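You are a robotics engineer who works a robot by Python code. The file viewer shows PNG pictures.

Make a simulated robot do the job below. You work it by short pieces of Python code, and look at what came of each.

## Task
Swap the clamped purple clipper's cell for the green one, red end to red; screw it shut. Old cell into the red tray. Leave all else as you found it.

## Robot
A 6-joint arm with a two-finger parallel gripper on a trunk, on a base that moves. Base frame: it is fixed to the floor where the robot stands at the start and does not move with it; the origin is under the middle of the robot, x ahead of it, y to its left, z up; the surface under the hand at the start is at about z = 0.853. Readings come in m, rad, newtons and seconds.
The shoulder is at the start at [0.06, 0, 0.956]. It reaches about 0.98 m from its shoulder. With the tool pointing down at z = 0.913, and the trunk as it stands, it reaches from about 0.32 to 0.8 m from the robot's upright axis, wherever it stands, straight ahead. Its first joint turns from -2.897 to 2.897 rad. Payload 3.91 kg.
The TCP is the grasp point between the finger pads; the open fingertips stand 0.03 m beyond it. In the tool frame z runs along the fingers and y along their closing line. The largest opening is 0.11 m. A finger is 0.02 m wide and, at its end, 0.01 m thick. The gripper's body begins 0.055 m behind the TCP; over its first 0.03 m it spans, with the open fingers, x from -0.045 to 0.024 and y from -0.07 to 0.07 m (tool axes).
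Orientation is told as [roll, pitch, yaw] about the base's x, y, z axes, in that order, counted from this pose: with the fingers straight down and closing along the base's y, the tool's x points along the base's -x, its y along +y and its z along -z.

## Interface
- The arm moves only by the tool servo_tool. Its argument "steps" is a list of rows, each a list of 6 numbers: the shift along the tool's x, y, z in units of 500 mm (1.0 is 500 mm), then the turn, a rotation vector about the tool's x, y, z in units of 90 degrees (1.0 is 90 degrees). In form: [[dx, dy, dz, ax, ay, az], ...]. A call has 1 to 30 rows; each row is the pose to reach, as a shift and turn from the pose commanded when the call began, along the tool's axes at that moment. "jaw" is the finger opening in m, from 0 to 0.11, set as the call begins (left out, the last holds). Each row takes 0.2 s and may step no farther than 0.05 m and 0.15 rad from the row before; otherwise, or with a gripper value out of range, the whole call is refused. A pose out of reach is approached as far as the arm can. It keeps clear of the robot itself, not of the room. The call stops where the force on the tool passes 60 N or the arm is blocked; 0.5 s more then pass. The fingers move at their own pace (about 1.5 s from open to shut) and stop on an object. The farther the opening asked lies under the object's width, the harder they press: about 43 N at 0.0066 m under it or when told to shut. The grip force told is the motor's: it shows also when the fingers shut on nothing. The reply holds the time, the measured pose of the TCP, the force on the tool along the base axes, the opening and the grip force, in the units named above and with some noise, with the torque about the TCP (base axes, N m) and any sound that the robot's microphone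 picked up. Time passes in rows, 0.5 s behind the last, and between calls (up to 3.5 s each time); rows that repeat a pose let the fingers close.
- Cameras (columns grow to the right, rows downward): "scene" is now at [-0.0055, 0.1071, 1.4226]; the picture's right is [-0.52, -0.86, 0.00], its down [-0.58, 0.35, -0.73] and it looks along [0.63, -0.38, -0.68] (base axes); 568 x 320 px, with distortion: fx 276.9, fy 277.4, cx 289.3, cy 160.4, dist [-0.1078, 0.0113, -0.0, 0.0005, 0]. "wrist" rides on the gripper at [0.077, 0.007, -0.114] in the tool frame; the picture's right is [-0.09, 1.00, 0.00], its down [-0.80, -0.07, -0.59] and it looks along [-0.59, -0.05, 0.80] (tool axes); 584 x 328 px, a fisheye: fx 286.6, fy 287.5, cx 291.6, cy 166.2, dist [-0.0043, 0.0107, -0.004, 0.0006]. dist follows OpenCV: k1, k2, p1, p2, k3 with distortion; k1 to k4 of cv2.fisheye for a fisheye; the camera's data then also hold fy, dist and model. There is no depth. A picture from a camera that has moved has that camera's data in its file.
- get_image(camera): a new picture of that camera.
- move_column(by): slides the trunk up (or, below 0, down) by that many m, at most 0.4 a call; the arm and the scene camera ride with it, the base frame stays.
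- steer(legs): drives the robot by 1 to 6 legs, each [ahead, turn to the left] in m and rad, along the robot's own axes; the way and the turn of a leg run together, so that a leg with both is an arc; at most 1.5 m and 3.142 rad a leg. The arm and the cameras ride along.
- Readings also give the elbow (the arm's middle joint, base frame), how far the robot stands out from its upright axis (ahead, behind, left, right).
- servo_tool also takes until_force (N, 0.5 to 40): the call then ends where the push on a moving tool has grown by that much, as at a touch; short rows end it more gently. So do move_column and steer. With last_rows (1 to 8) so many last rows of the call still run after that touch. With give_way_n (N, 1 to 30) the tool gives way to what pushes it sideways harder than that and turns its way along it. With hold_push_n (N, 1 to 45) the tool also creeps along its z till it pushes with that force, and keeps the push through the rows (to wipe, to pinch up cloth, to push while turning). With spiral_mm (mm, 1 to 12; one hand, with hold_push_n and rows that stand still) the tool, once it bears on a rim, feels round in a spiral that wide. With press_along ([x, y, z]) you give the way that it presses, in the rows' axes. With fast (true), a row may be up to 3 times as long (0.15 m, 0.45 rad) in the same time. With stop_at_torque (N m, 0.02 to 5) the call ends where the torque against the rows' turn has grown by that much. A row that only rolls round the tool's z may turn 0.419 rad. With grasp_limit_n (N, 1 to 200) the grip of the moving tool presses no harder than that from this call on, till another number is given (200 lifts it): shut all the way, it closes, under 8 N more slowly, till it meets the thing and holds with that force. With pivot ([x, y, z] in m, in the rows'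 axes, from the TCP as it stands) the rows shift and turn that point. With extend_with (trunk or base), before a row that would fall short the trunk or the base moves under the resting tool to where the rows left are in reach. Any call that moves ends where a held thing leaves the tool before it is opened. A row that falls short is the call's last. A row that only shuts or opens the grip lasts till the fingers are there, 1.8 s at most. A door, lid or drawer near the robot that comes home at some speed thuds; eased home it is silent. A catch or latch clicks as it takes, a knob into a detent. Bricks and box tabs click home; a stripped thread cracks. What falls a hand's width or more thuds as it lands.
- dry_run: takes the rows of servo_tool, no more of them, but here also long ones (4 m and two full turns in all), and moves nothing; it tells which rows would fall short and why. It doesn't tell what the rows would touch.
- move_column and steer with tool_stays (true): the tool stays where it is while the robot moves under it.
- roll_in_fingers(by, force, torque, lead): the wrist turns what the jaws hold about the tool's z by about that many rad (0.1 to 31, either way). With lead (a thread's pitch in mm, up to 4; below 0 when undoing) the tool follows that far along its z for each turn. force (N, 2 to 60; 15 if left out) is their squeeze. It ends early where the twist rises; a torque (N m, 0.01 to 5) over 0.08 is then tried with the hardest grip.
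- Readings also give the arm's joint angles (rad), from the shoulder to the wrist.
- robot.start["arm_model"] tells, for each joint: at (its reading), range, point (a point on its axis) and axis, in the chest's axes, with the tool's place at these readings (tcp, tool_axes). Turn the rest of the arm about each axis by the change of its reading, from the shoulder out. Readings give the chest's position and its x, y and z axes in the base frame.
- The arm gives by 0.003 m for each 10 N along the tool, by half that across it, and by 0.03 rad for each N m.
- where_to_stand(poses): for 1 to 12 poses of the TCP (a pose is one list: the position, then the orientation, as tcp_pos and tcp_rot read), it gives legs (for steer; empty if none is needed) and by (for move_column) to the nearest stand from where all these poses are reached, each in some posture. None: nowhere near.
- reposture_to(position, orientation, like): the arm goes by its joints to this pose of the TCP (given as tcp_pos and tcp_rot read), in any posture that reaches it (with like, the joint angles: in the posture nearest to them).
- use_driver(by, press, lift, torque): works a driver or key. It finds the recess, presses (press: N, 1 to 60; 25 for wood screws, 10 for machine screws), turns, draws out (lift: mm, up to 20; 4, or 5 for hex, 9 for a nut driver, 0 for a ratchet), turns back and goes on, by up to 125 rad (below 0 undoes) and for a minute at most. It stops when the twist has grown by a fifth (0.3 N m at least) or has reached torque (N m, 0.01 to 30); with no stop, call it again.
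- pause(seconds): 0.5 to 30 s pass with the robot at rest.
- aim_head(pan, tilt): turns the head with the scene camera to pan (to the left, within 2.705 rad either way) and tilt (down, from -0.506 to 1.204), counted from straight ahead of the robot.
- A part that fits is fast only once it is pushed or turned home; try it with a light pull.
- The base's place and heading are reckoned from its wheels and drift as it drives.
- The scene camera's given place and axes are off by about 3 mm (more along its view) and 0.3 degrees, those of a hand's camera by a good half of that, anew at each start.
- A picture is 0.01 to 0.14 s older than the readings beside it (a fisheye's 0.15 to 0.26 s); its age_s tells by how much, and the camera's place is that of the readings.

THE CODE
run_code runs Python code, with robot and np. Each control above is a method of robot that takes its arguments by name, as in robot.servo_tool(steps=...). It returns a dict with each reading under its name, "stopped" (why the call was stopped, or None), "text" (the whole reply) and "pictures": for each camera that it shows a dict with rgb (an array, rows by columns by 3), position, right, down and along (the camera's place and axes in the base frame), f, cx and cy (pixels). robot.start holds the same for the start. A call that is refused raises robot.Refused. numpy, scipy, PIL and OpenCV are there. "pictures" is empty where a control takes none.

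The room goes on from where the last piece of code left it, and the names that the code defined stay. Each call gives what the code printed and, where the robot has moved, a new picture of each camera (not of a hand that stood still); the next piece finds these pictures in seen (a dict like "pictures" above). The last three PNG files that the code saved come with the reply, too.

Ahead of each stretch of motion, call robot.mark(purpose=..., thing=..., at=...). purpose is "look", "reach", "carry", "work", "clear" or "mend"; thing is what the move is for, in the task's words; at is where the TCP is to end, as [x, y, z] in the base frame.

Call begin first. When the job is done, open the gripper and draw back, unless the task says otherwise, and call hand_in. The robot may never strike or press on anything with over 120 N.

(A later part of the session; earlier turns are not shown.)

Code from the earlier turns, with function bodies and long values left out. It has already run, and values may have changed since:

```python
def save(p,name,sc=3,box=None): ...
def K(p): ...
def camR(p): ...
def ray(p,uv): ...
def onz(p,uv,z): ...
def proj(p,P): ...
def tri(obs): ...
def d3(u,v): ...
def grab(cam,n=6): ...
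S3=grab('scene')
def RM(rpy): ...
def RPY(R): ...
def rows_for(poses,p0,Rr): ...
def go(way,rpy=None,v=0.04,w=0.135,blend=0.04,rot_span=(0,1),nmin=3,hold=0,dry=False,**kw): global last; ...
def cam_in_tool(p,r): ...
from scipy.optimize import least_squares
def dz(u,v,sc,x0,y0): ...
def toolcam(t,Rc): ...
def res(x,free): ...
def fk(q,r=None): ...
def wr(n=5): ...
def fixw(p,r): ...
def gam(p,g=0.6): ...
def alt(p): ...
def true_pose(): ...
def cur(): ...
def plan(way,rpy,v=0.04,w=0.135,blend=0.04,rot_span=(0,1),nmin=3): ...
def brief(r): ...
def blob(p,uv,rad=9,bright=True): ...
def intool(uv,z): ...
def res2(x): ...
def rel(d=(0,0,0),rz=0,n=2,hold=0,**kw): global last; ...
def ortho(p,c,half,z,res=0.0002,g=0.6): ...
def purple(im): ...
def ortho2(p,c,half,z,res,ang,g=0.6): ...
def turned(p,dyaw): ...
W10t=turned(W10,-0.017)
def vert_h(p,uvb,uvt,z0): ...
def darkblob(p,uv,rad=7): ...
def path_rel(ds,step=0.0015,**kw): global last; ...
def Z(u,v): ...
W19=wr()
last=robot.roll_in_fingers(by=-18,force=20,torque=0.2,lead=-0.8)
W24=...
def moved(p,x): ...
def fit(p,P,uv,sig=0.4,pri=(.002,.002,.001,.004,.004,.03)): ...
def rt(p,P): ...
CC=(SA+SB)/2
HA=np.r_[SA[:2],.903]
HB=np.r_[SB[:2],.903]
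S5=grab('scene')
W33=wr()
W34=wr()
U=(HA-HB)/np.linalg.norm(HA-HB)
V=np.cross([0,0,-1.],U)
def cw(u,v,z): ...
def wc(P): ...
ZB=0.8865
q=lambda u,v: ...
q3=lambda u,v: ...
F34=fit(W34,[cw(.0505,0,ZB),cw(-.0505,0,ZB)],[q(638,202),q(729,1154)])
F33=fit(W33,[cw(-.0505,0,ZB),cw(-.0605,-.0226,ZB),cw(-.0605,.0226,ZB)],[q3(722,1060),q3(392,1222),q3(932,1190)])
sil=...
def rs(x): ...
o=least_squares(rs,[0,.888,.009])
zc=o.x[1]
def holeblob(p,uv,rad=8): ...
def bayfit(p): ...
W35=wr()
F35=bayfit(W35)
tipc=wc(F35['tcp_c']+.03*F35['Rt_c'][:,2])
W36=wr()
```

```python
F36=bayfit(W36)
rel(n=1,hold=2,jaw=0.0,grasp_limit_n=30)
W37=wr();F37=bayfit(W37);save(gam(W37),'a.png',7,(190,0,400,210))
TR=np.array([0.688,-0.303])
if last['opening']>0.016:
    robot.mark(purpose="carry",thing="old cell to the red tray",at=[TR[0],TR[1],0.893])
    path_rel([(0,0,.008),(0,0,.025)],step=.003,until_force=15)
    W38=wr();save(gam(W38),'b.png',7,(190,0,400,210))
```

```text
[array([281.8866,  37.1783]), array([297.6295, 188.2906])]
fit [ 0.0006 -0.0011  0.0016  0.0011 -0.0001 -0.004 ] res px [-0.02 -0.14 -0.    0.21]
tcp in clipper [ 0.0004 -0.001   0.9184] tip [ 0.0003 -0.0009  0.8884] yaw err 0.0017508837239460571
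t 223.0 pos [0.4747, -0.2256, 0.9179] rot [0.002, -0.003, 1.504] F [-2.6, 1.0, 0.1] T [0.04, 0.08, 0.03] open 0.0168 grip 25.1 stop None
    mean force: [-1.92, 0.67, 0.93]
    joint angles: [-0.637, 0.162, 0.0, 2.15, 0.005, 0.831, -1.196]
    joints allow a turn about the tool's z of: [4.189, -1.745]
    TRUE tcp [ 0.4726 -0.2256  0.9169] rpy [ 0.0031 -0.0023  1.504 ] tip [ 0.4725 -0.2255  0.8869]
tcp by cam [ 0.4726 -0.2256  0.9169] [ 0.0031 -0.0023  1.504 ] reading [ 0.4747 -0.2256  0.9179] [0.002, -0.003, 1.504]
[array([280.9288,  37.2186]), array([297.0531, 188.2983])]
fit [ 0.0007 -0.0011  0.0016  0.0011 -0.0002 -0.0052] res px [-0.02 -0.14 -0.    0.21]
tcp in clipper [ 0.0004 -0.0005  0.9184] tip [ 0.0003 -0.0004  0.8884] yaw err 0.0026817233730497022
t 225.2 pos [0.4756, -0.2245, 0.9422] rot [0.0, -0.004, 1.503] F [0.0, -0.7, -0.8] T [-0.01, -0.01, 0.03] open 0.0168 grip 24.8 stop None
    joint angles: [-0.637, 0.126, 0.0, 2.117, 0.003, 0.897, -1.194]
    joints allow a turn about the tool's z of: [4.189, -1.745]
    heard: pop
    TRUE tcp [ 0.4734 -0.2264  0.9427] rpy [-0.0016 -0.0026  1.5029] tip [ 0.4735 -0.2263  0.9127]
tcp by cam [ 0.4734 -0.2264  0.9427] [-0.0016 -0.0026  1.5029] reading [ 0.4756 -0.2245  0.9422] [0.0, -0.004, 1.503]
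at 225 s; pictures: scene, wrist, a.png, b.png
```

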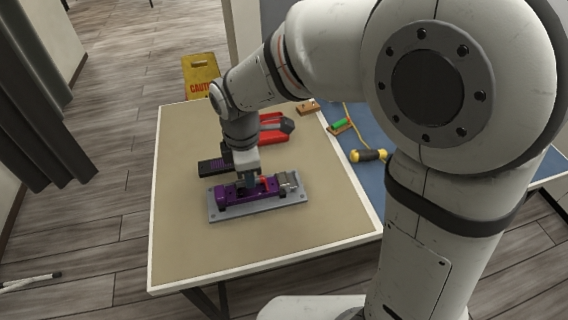

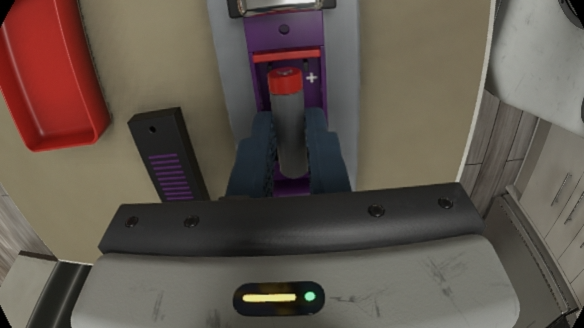

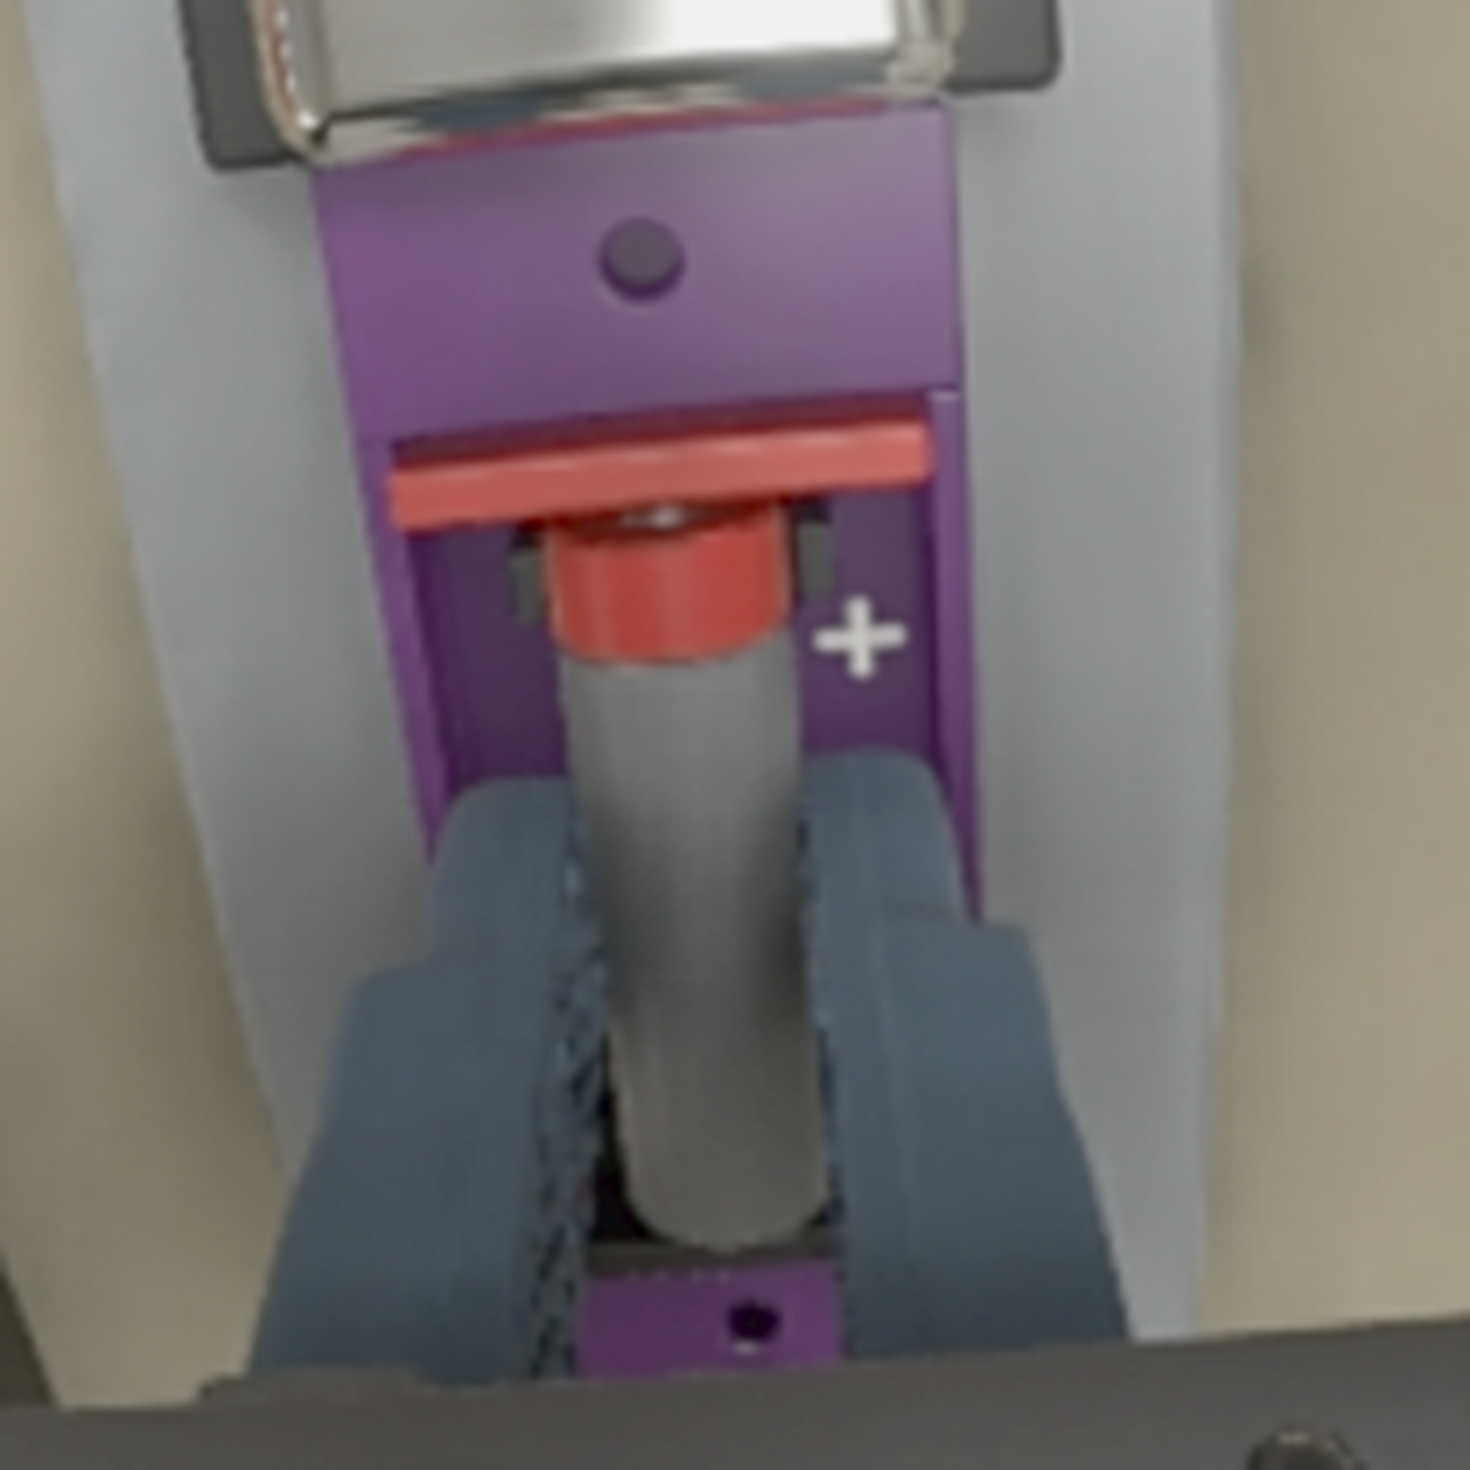

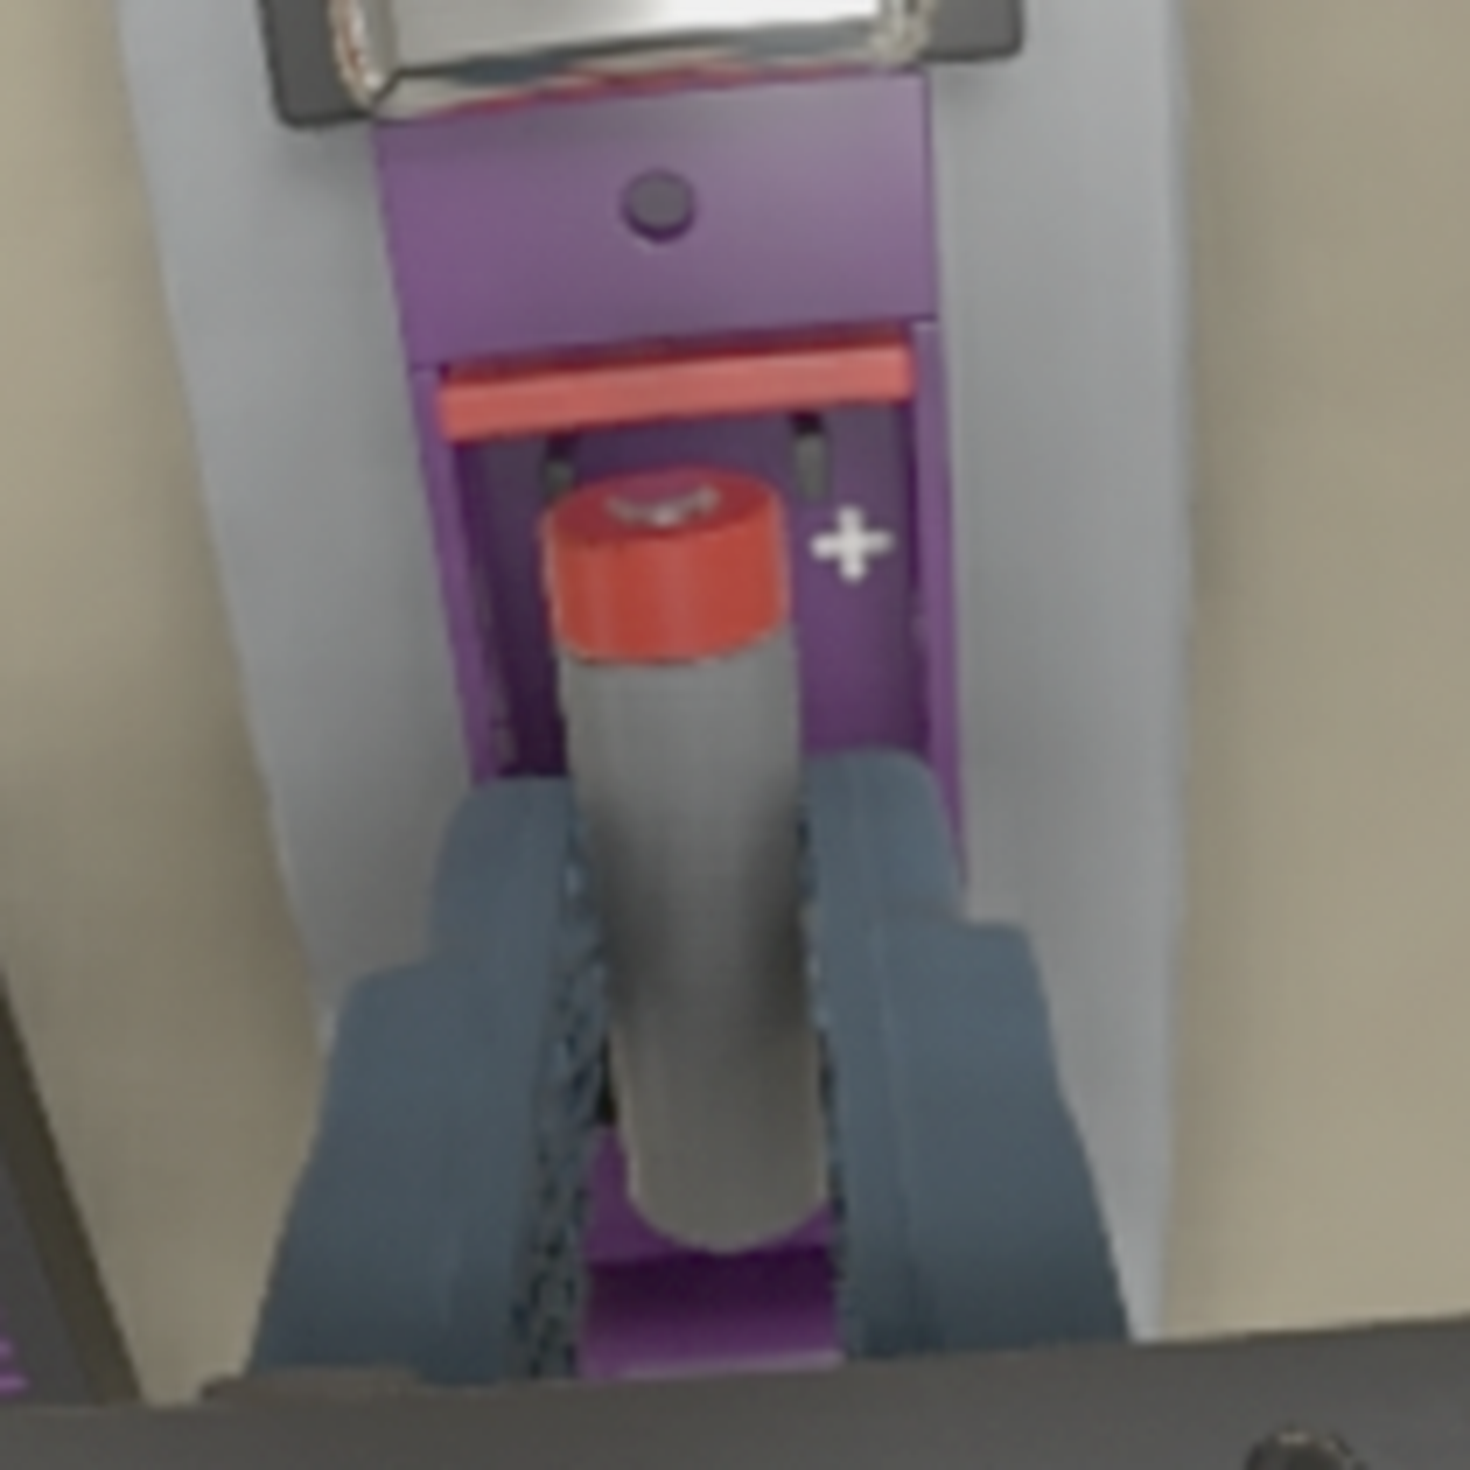

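```python
c=onz(S3,[d3(*u) for u in [(700,356),(843,334),(870,402),(716,432)]],.878);print(c,c.mean(0))
TR=c.mean(0)[:2]
p,_=cur()
go([[p[0],p[1],0.965],[TR[0],TR[1],0.965],[TR[0],TR[1],0.905]],[0,0,1.55],blend=0.04,v=0.035)
rel((0,0,-0.016),n=8,until_force=2.5)
W39=wr();save(gam(W39),'a.png',3)
```

```text
[[ 0.7468 -0.232   0.878 ]
 [ 0.7335 -0.3778  0.878 ]
 [ 0.6285 -0.3716  0.878 ]
 [ 0.636  -0.2259  0.878 ]] [ 0.6862 -0.3018  0.878 ]
t 228.0 pos [0.6865, -0.3008, 0.9039] rot [0.002, -0.002, 1.549] F [0.1, -0.1, -1.0] T [-0.01, 0.0, 0.01] open 0.0168 grip 24.5 stop None
    joint angles: [-0.405, 0.6, 0.0, 1.503, 0.003, 1.038, -1.471]
    joints allow a turn about the tool's z of: [4.363, -1.396]
    TRUE tcp [ 0.686  -0.3015  0.9035] rpy [ 0.0016 -0.0027  1.5505] tip [ 0.6859 -0.3014  0.8735]
t 229.9 pos [0.6877, -0.3021, 0.894] rot [0.002, -0.002, 1.552] F [-0.4, 0.4, 0.7] T [0.0, -0.02, 0.0] open 0.0168 grip 25.8 stop stopped in row 7: the force on the tool changed by as much as was asked; the commanded pose now lies on the row's line, as far along as the tool got
    joint angles: [-0.403, 0.613, 0.0, 1.508, 0.003, 1.023, -1.475]
    joints allow a turn about the tool's z of: [4.363, -1.396]
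    stopped in row 7: the force on the tool changed by as much as was asked; the commanded pose now lies on the row's line, as far along as the tool got
    TRUE tcp [ 0.6875 -0.3024  0.895 ] rpy [ 0.001  -0.004   1.5505] tip [ 0.6874 -0.3023  0.865 ]
tcp by cam [ 0.6875 -0.3024  0.895 ] [ 0.001  -0.004   1.5505] reading [ 0.6877 -0.3021  0.894 ] [0.002, -0.002, 1.552]
at 230 s; pictures: scene, wrist, a.png
```

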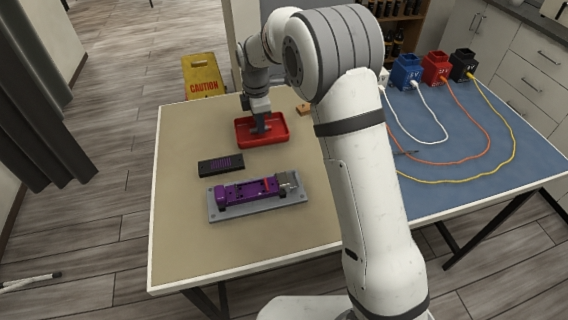

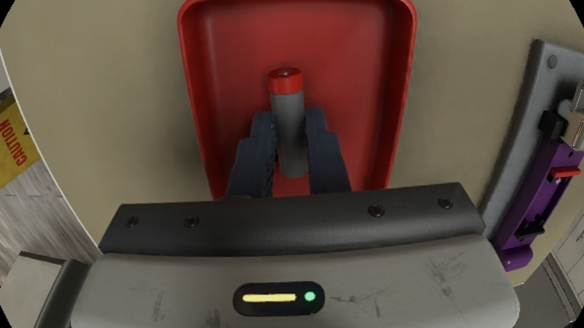

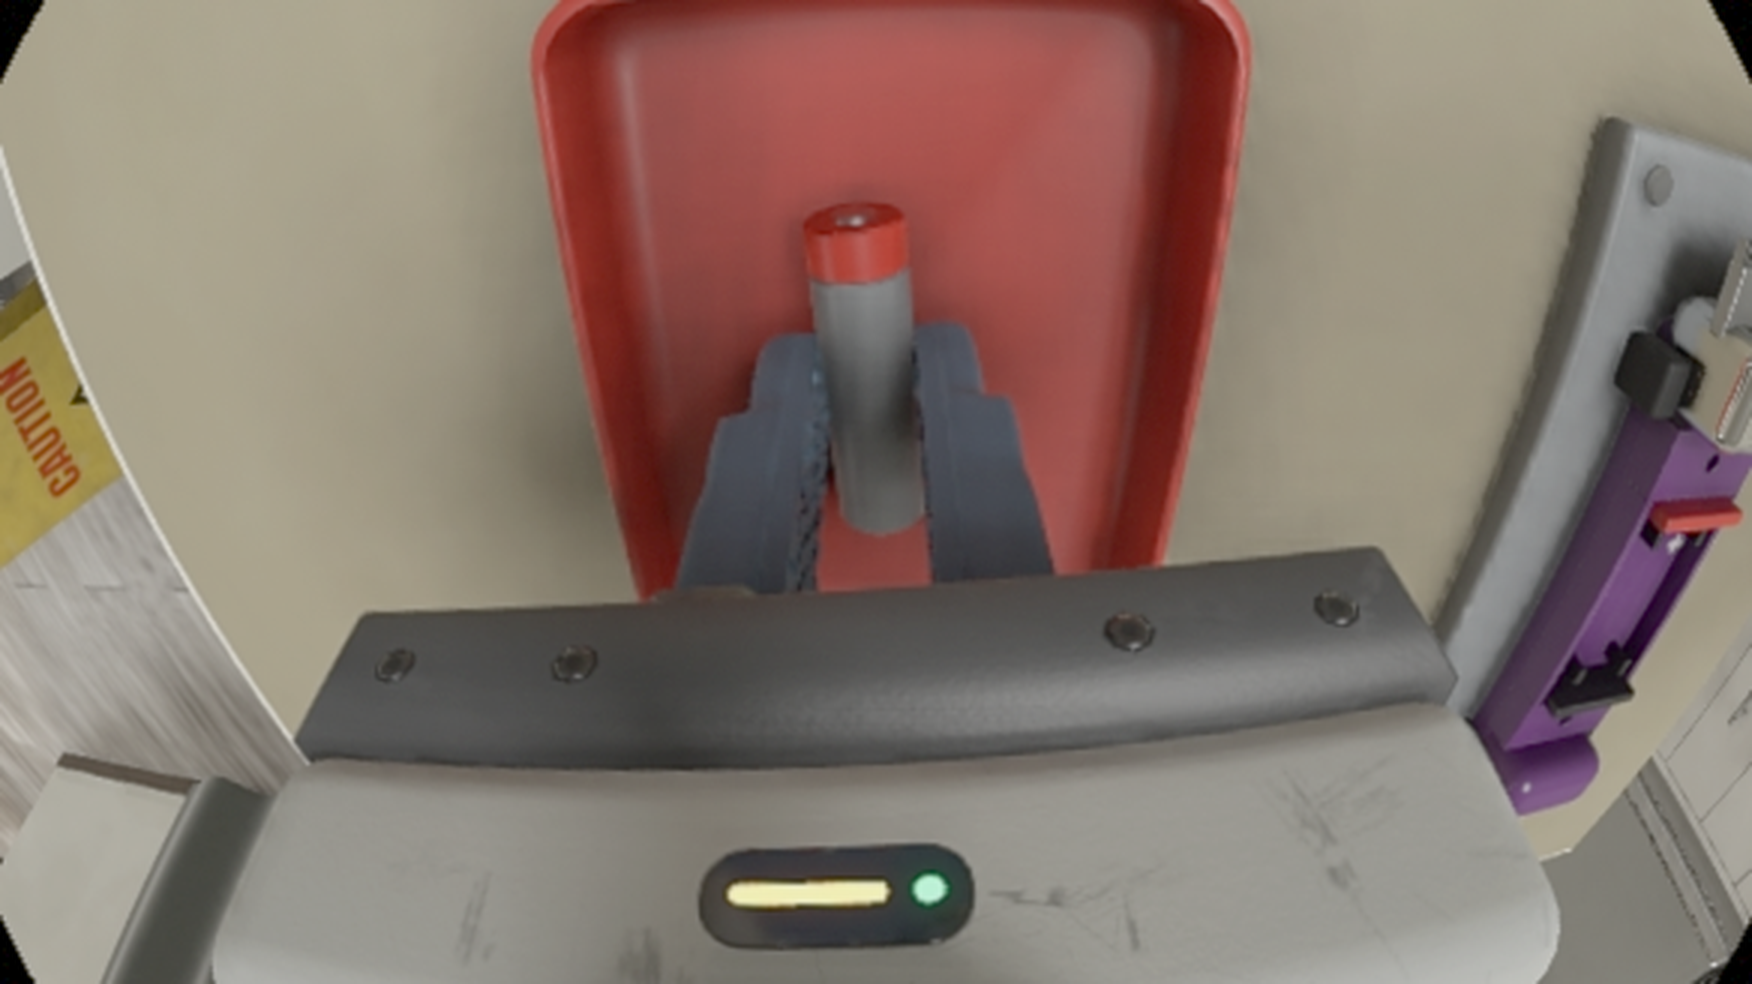

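```python
ims=[ortho(p,(0.625,-0.53),(0.05,0.06),0.871,0.0002,.8) for p in (S5,W24,W19,W10t)]
for im in ims:
    im[::50,::4]=255;im[::4,::50]=255
save(np.vstack([np.hstack(ims[:2]),np.hstack(ims[2:])]),'a.png',1.3)
```

```text
at 230 s; pictures: a.png
```

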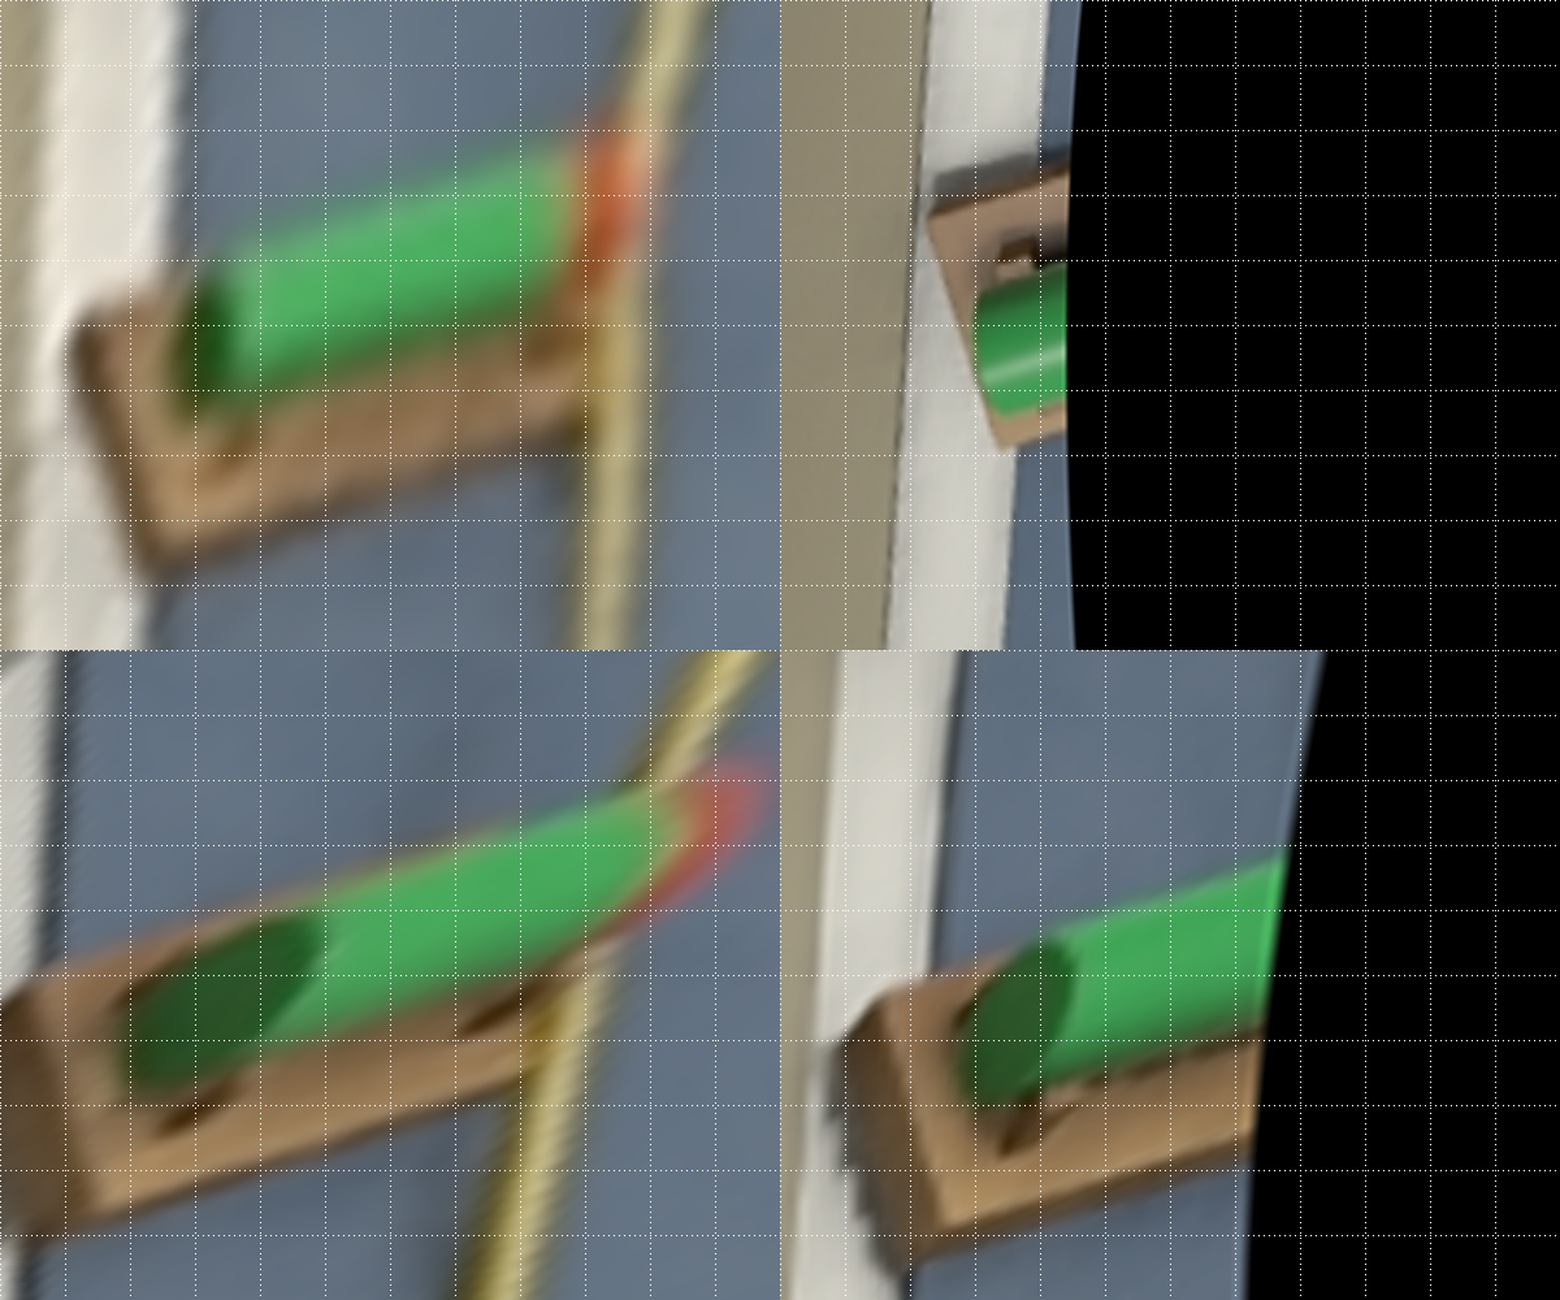

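```python
robot.mark(purpose="clear",thing="old cell in the red tray",at=[TR[0],TR[1],0.94])
rel(n=1,jaw=0.03,grasp_limit_n=200)
G=np.array([0.631,-0.533,0.871])
robot.mark(purpose="reach",thing="green cell",at=[G[0],G[1],0.899])
p,_=cur()
go([[p[0],p[1],0.955],[G[0],G[1],0.955],[G[0]-.001,G[1],0.918]],[0,0,1.89],blend=0.035)
W40=wr();save(gam(W40),'a.png',7,(190,0,400,210))
```

```text
t 230.4 pos [0.6879, -0.3022, 0.8937] rot [0.002, -0.002, 1.552] F [0.4, -0.6, 0.7] T [0.02, 0.0, 0.0] open 0.0308 grip 0.0 stop None
    mean force: [0.18, -0.41, 0.38]
    joint angles: [-0.403, 0.613, 0.0, 1.508, 0.003, 1.023, -1.475]
    joints allow a turn about the tool's z of: [4.363, -1.396]
    TRUE tcp [ 0.6876 -0.3024  0.8946] rpy [ 0.0013 -0.004   1.5505] tip [ 0.6876 -0.3023  0.8646]
t 233.2 pos [0.6284, -0.5335, 0.9182] rot [0.003, 0.001, 1.882] F [0.1, 0.0, 0.1] T [0.02, -0.01, 0.0] open 0.0308 grip 0.1 stop None
    joint angles: [0.005, 0.518, 0.0, 1.6, -0.002, 1.026, -2.213]
    joints allow a turn about the tool's z of: [5.236, -0.698]
    TRUE tcp [ 0.6276 -0.5337  0.9185] rpy [ 0.0053 -0.0013  1.8845] tip [ 0.6274 -0.5338  0.8885]
tcp by cam [ 0.6276 -0.5337  0.9185] [ 0.0053 -0.0013  1.8845] reading [ 0.6284 -0.5335  0.9182] [0.003, 0.001, 1.882]
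at 233 s; pictures: scene, wrist, a.png
```

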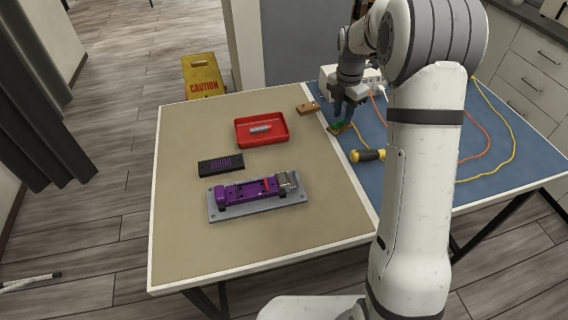

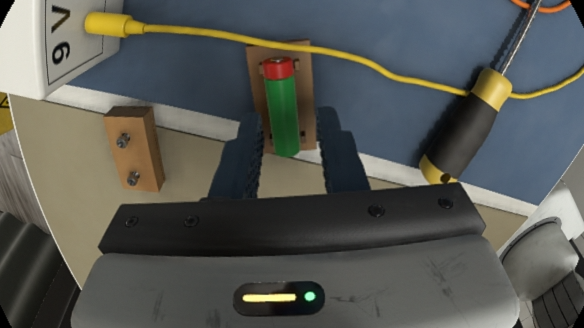

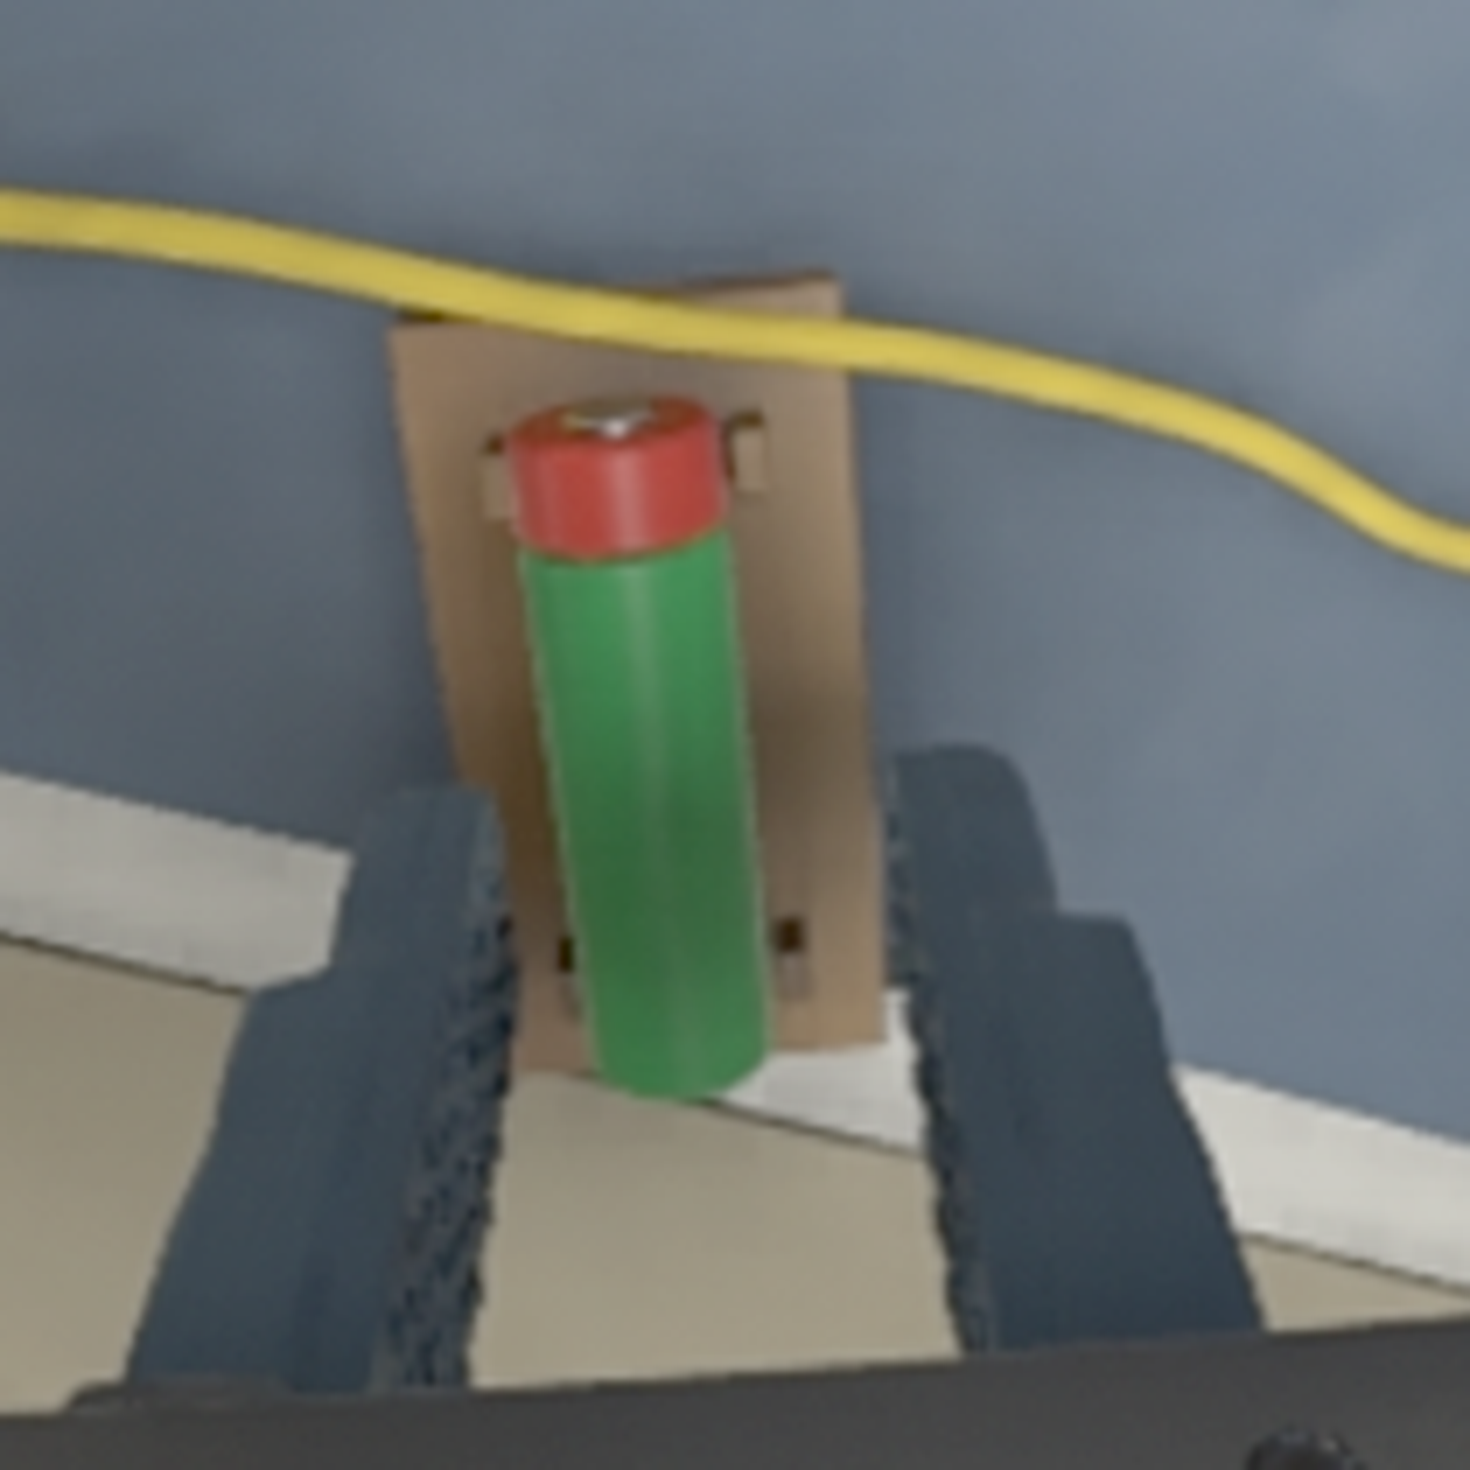

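```python
q=lambda u,v:dz(u,v,7,190,0)
ra,rb=intool(q(665,543),.0208),intool(q(728,1252),.0208);Lc=np.linalg.norm(ra-rb);print(ra,rb,Lc)
def cell_in_tool(a,b):
    z=least_squares(lambda z:np.linalg.norm(intool(q(*a),z[0])-intool(q(*b),z[0]))*1e3-Lc*1e3,[.04]).x[0]
    A,B=intool(q(*a),z),intool(q(*b),z);m=(A+B)/2-(ra+rb)/2
    ang=np.arctan2((A-B)[1],(A-B)[0])-np.arctan2((ra-rb)[1],(ra-rb)[0]);print('offset',m,'ang',ang,'top z',z);return m,ang
m,ang=cell_in_tool((612,446),(680,1101))
print('world top',W40['tcp_c'][2]-m[2]-.0208)
d=W40['Rt_c']@(m*[1,0.8,0]);print(d)
rel((d[0],d[1],-m[2]),rz=ang,n=4)
W41=wr();save(gam(W41),'a.png',7,(190,0,400,210))
```

```text
[0.0317 0.0006 0.0208] [-0.0327 -0.0004  0.0208] 0.06436650402236334
offset [ 0.0015 -0.0045  0.0216] ang -0.0038140551345357994 top z 0.042381795780819194
world top 0.8760793119456495
[ 0.0039 -0.0004 -0.    ]
t 234.5 pos [0.6334, -0.5326, 0.8979] rot [0.004, 0.0, 1.892] F [0.5, 0.6, -0.3] T [-0.03, 0.0, -0.02] open 0.0308 grip 0.0 stop None
    joint angles: [0.003, 0.552, 0.0, 1.607, -0.003, 0.986, -2.218]
    joints allow a turn about the tool's z of: [5.236, -0.698]
    TRUE tcp [ 0.6319 -0.5333  0.8965] rpy [0.0041 0.0007 1.8925] tip [ 0.6318 -0.5333  0.8665]
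tcp by cam [ 0.6319 -0.5333  0.8965] [0.0041 0.0007 1.8925] reading [ 0.6334 -0.5326  0.8979] [0.004, 0.0, 1.892]
at 234 s; pictures: scene, wrist, a.png
```

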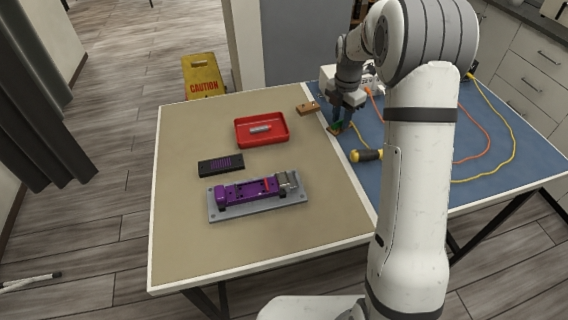

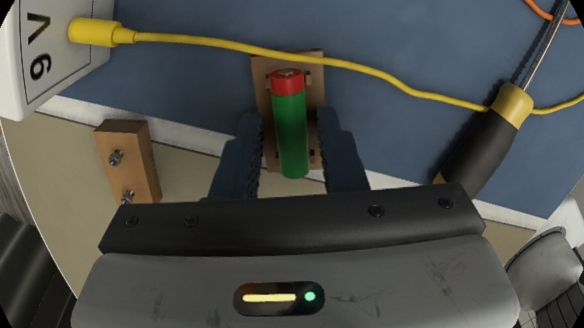

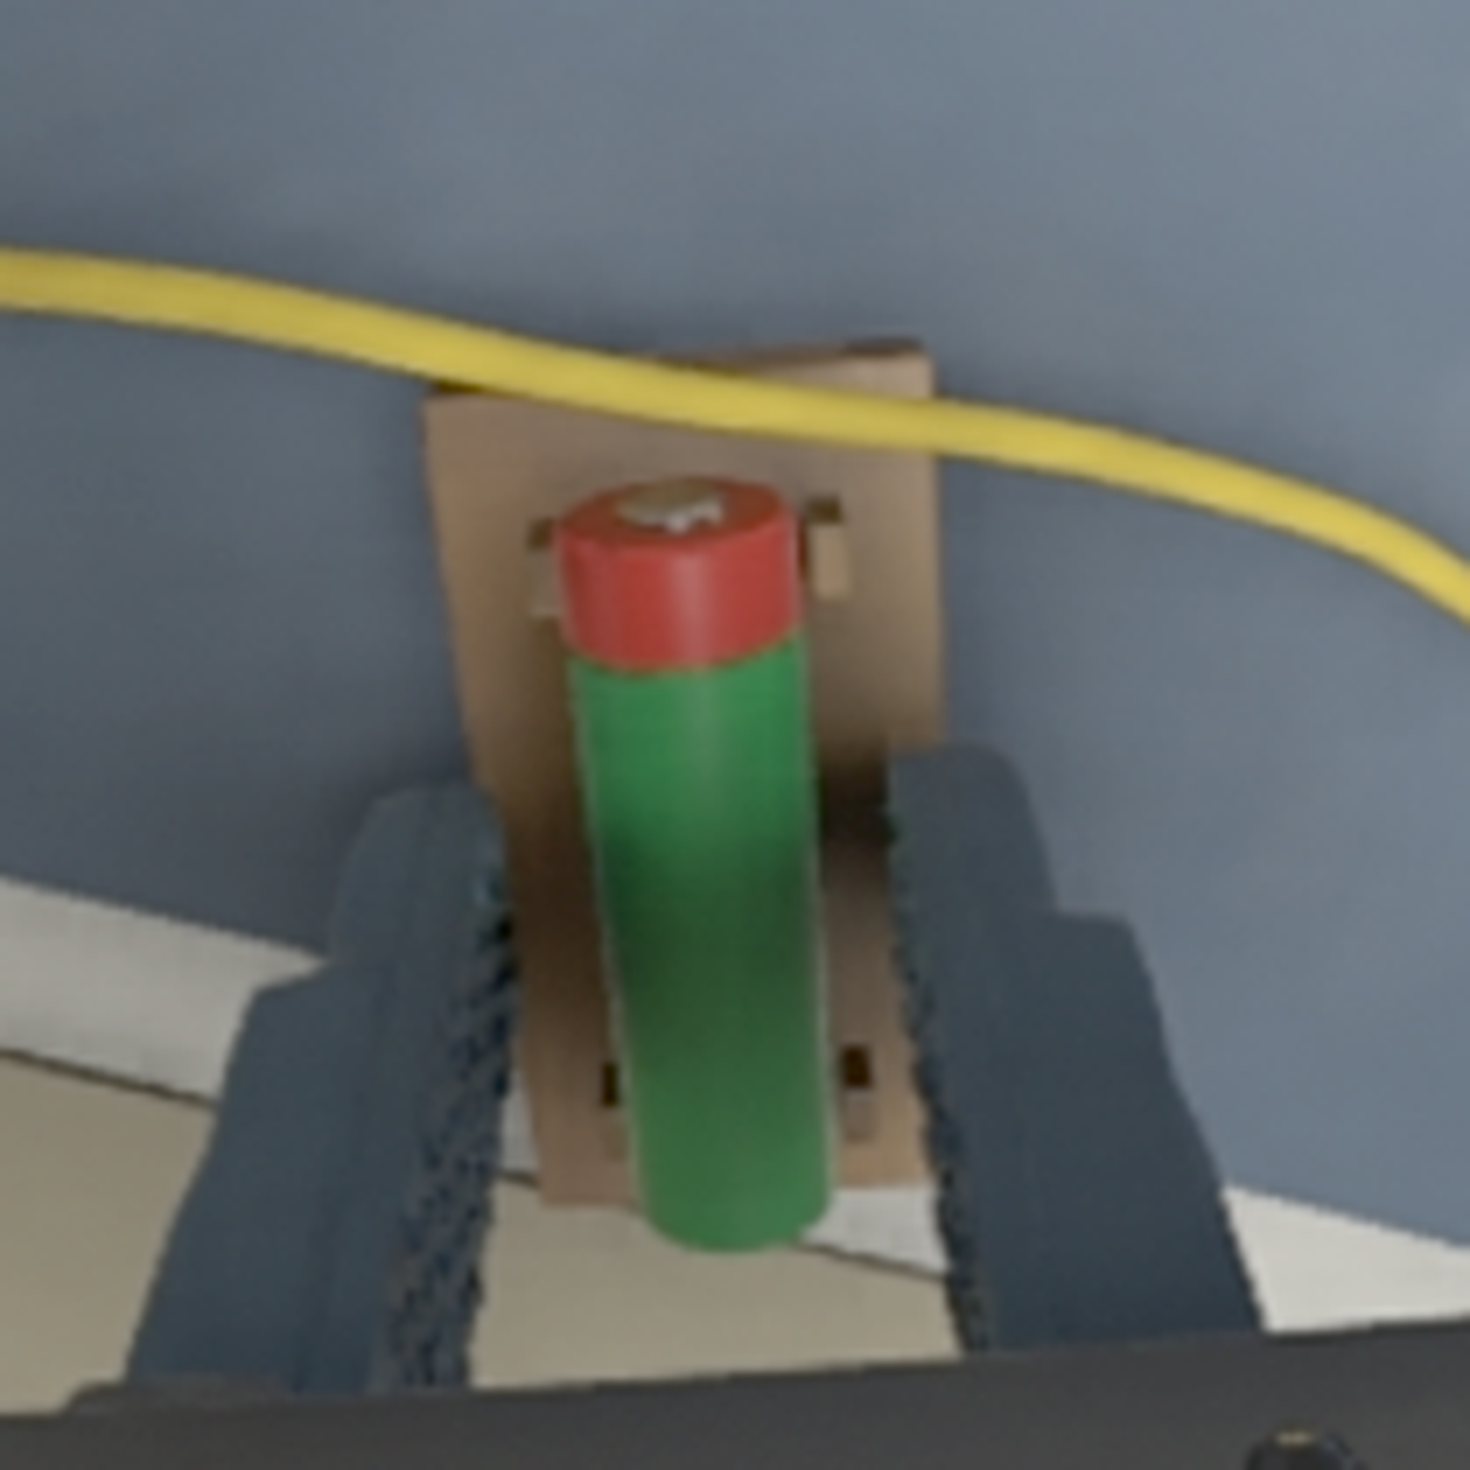

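```python
m,ang=cell_in_tool((682,549),(735,1252))
d=W41['Rt_c']@(m*[0.5,0.6,0])
rel((d[0],d[1],-np.clip(m[2]+0.0003,0,0.002)),n=1,hold=3,jaw=0.0,grasp_limit_n=35)
W42=wr();save(gam(W42),'a.png',7,(190,0,400,210))
if last['opening']>0.0160:
    robot.mark(purpose="carry",thing="green cell into the clipper, red end to red",at=[CC[0],CC[1],0.918])
    p,_=cur()
    go([[p[0],p[1],0.97],[CC[0],CC[1],0.975],[CC[0],CC[1],0.94]],[0,0,1.497],blend=0.035,v=0.035)
    W43=wr();save(gam(W43),'b.png',7,(190,0,400,210))
```

```text
offset [-0.0009  0.0008  0.0011] ang 0.008685183415243911 top z 0.021874994523453564
t 235.3 pos [0.6334, -0.5346, 0.8965] rot [0.004, 0.0, 1.892] F [-0.4, -0.2, 0.1] T [-0.01, -0.01, -0.02] open 0.0166 grip 32.9 stop None
    mean force: [-0.21, -0.48, 0.01]
    joint angles: [0.002, 0.553, 0.0, 1.611, -0.003, 0.983, -2.218]
    joints allow a turn about the tool's z of: [5.236, -0.698]
    TRUE tcp [ 0.6311 -0.5326  0.8963] rpy [0.0039 0.0003 1.893 ] tip [ 0.631  -0.5327  0.8663]
tcp by cam [ 0.6311 -0.5326  0.8963] [0.0039 0.0003 1.893 ] reading [ 0.6334 -0.5346  0.8965] [0.004, 0.0, 1.892]
t 239.0 pos [0.4747, -0.2259, 0.9387] rot [-0.004, 0.006, 1.496] F [0.1, 0.0, -1.2] T [0.01, 0.01, 0.01] open 0.0167 grip 33.5 stop None
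    joint angles: [-0.644, 0.127, 0.0, 2.126, -0.009, 0.887, -1.171]
    joints allow a turn about the tool's z of: [4.189, -1.745]
    TRUE tcp [ 0.4729 -0.2238  0.939 ] rpy [-0.0042  0.0035  1.4945] tip [ 0.473  -0.2239  0.909 ]
tcp by cam [ 0.4729 -0.2238  0.939 ] [-0.0042  0.0035  1.4945] reading [ 0.4747 -0.2259  0.9387] [-0.004, 0.006, 1.496]
at 239 s; pictures: scene, wrist, a.png, b.png
```

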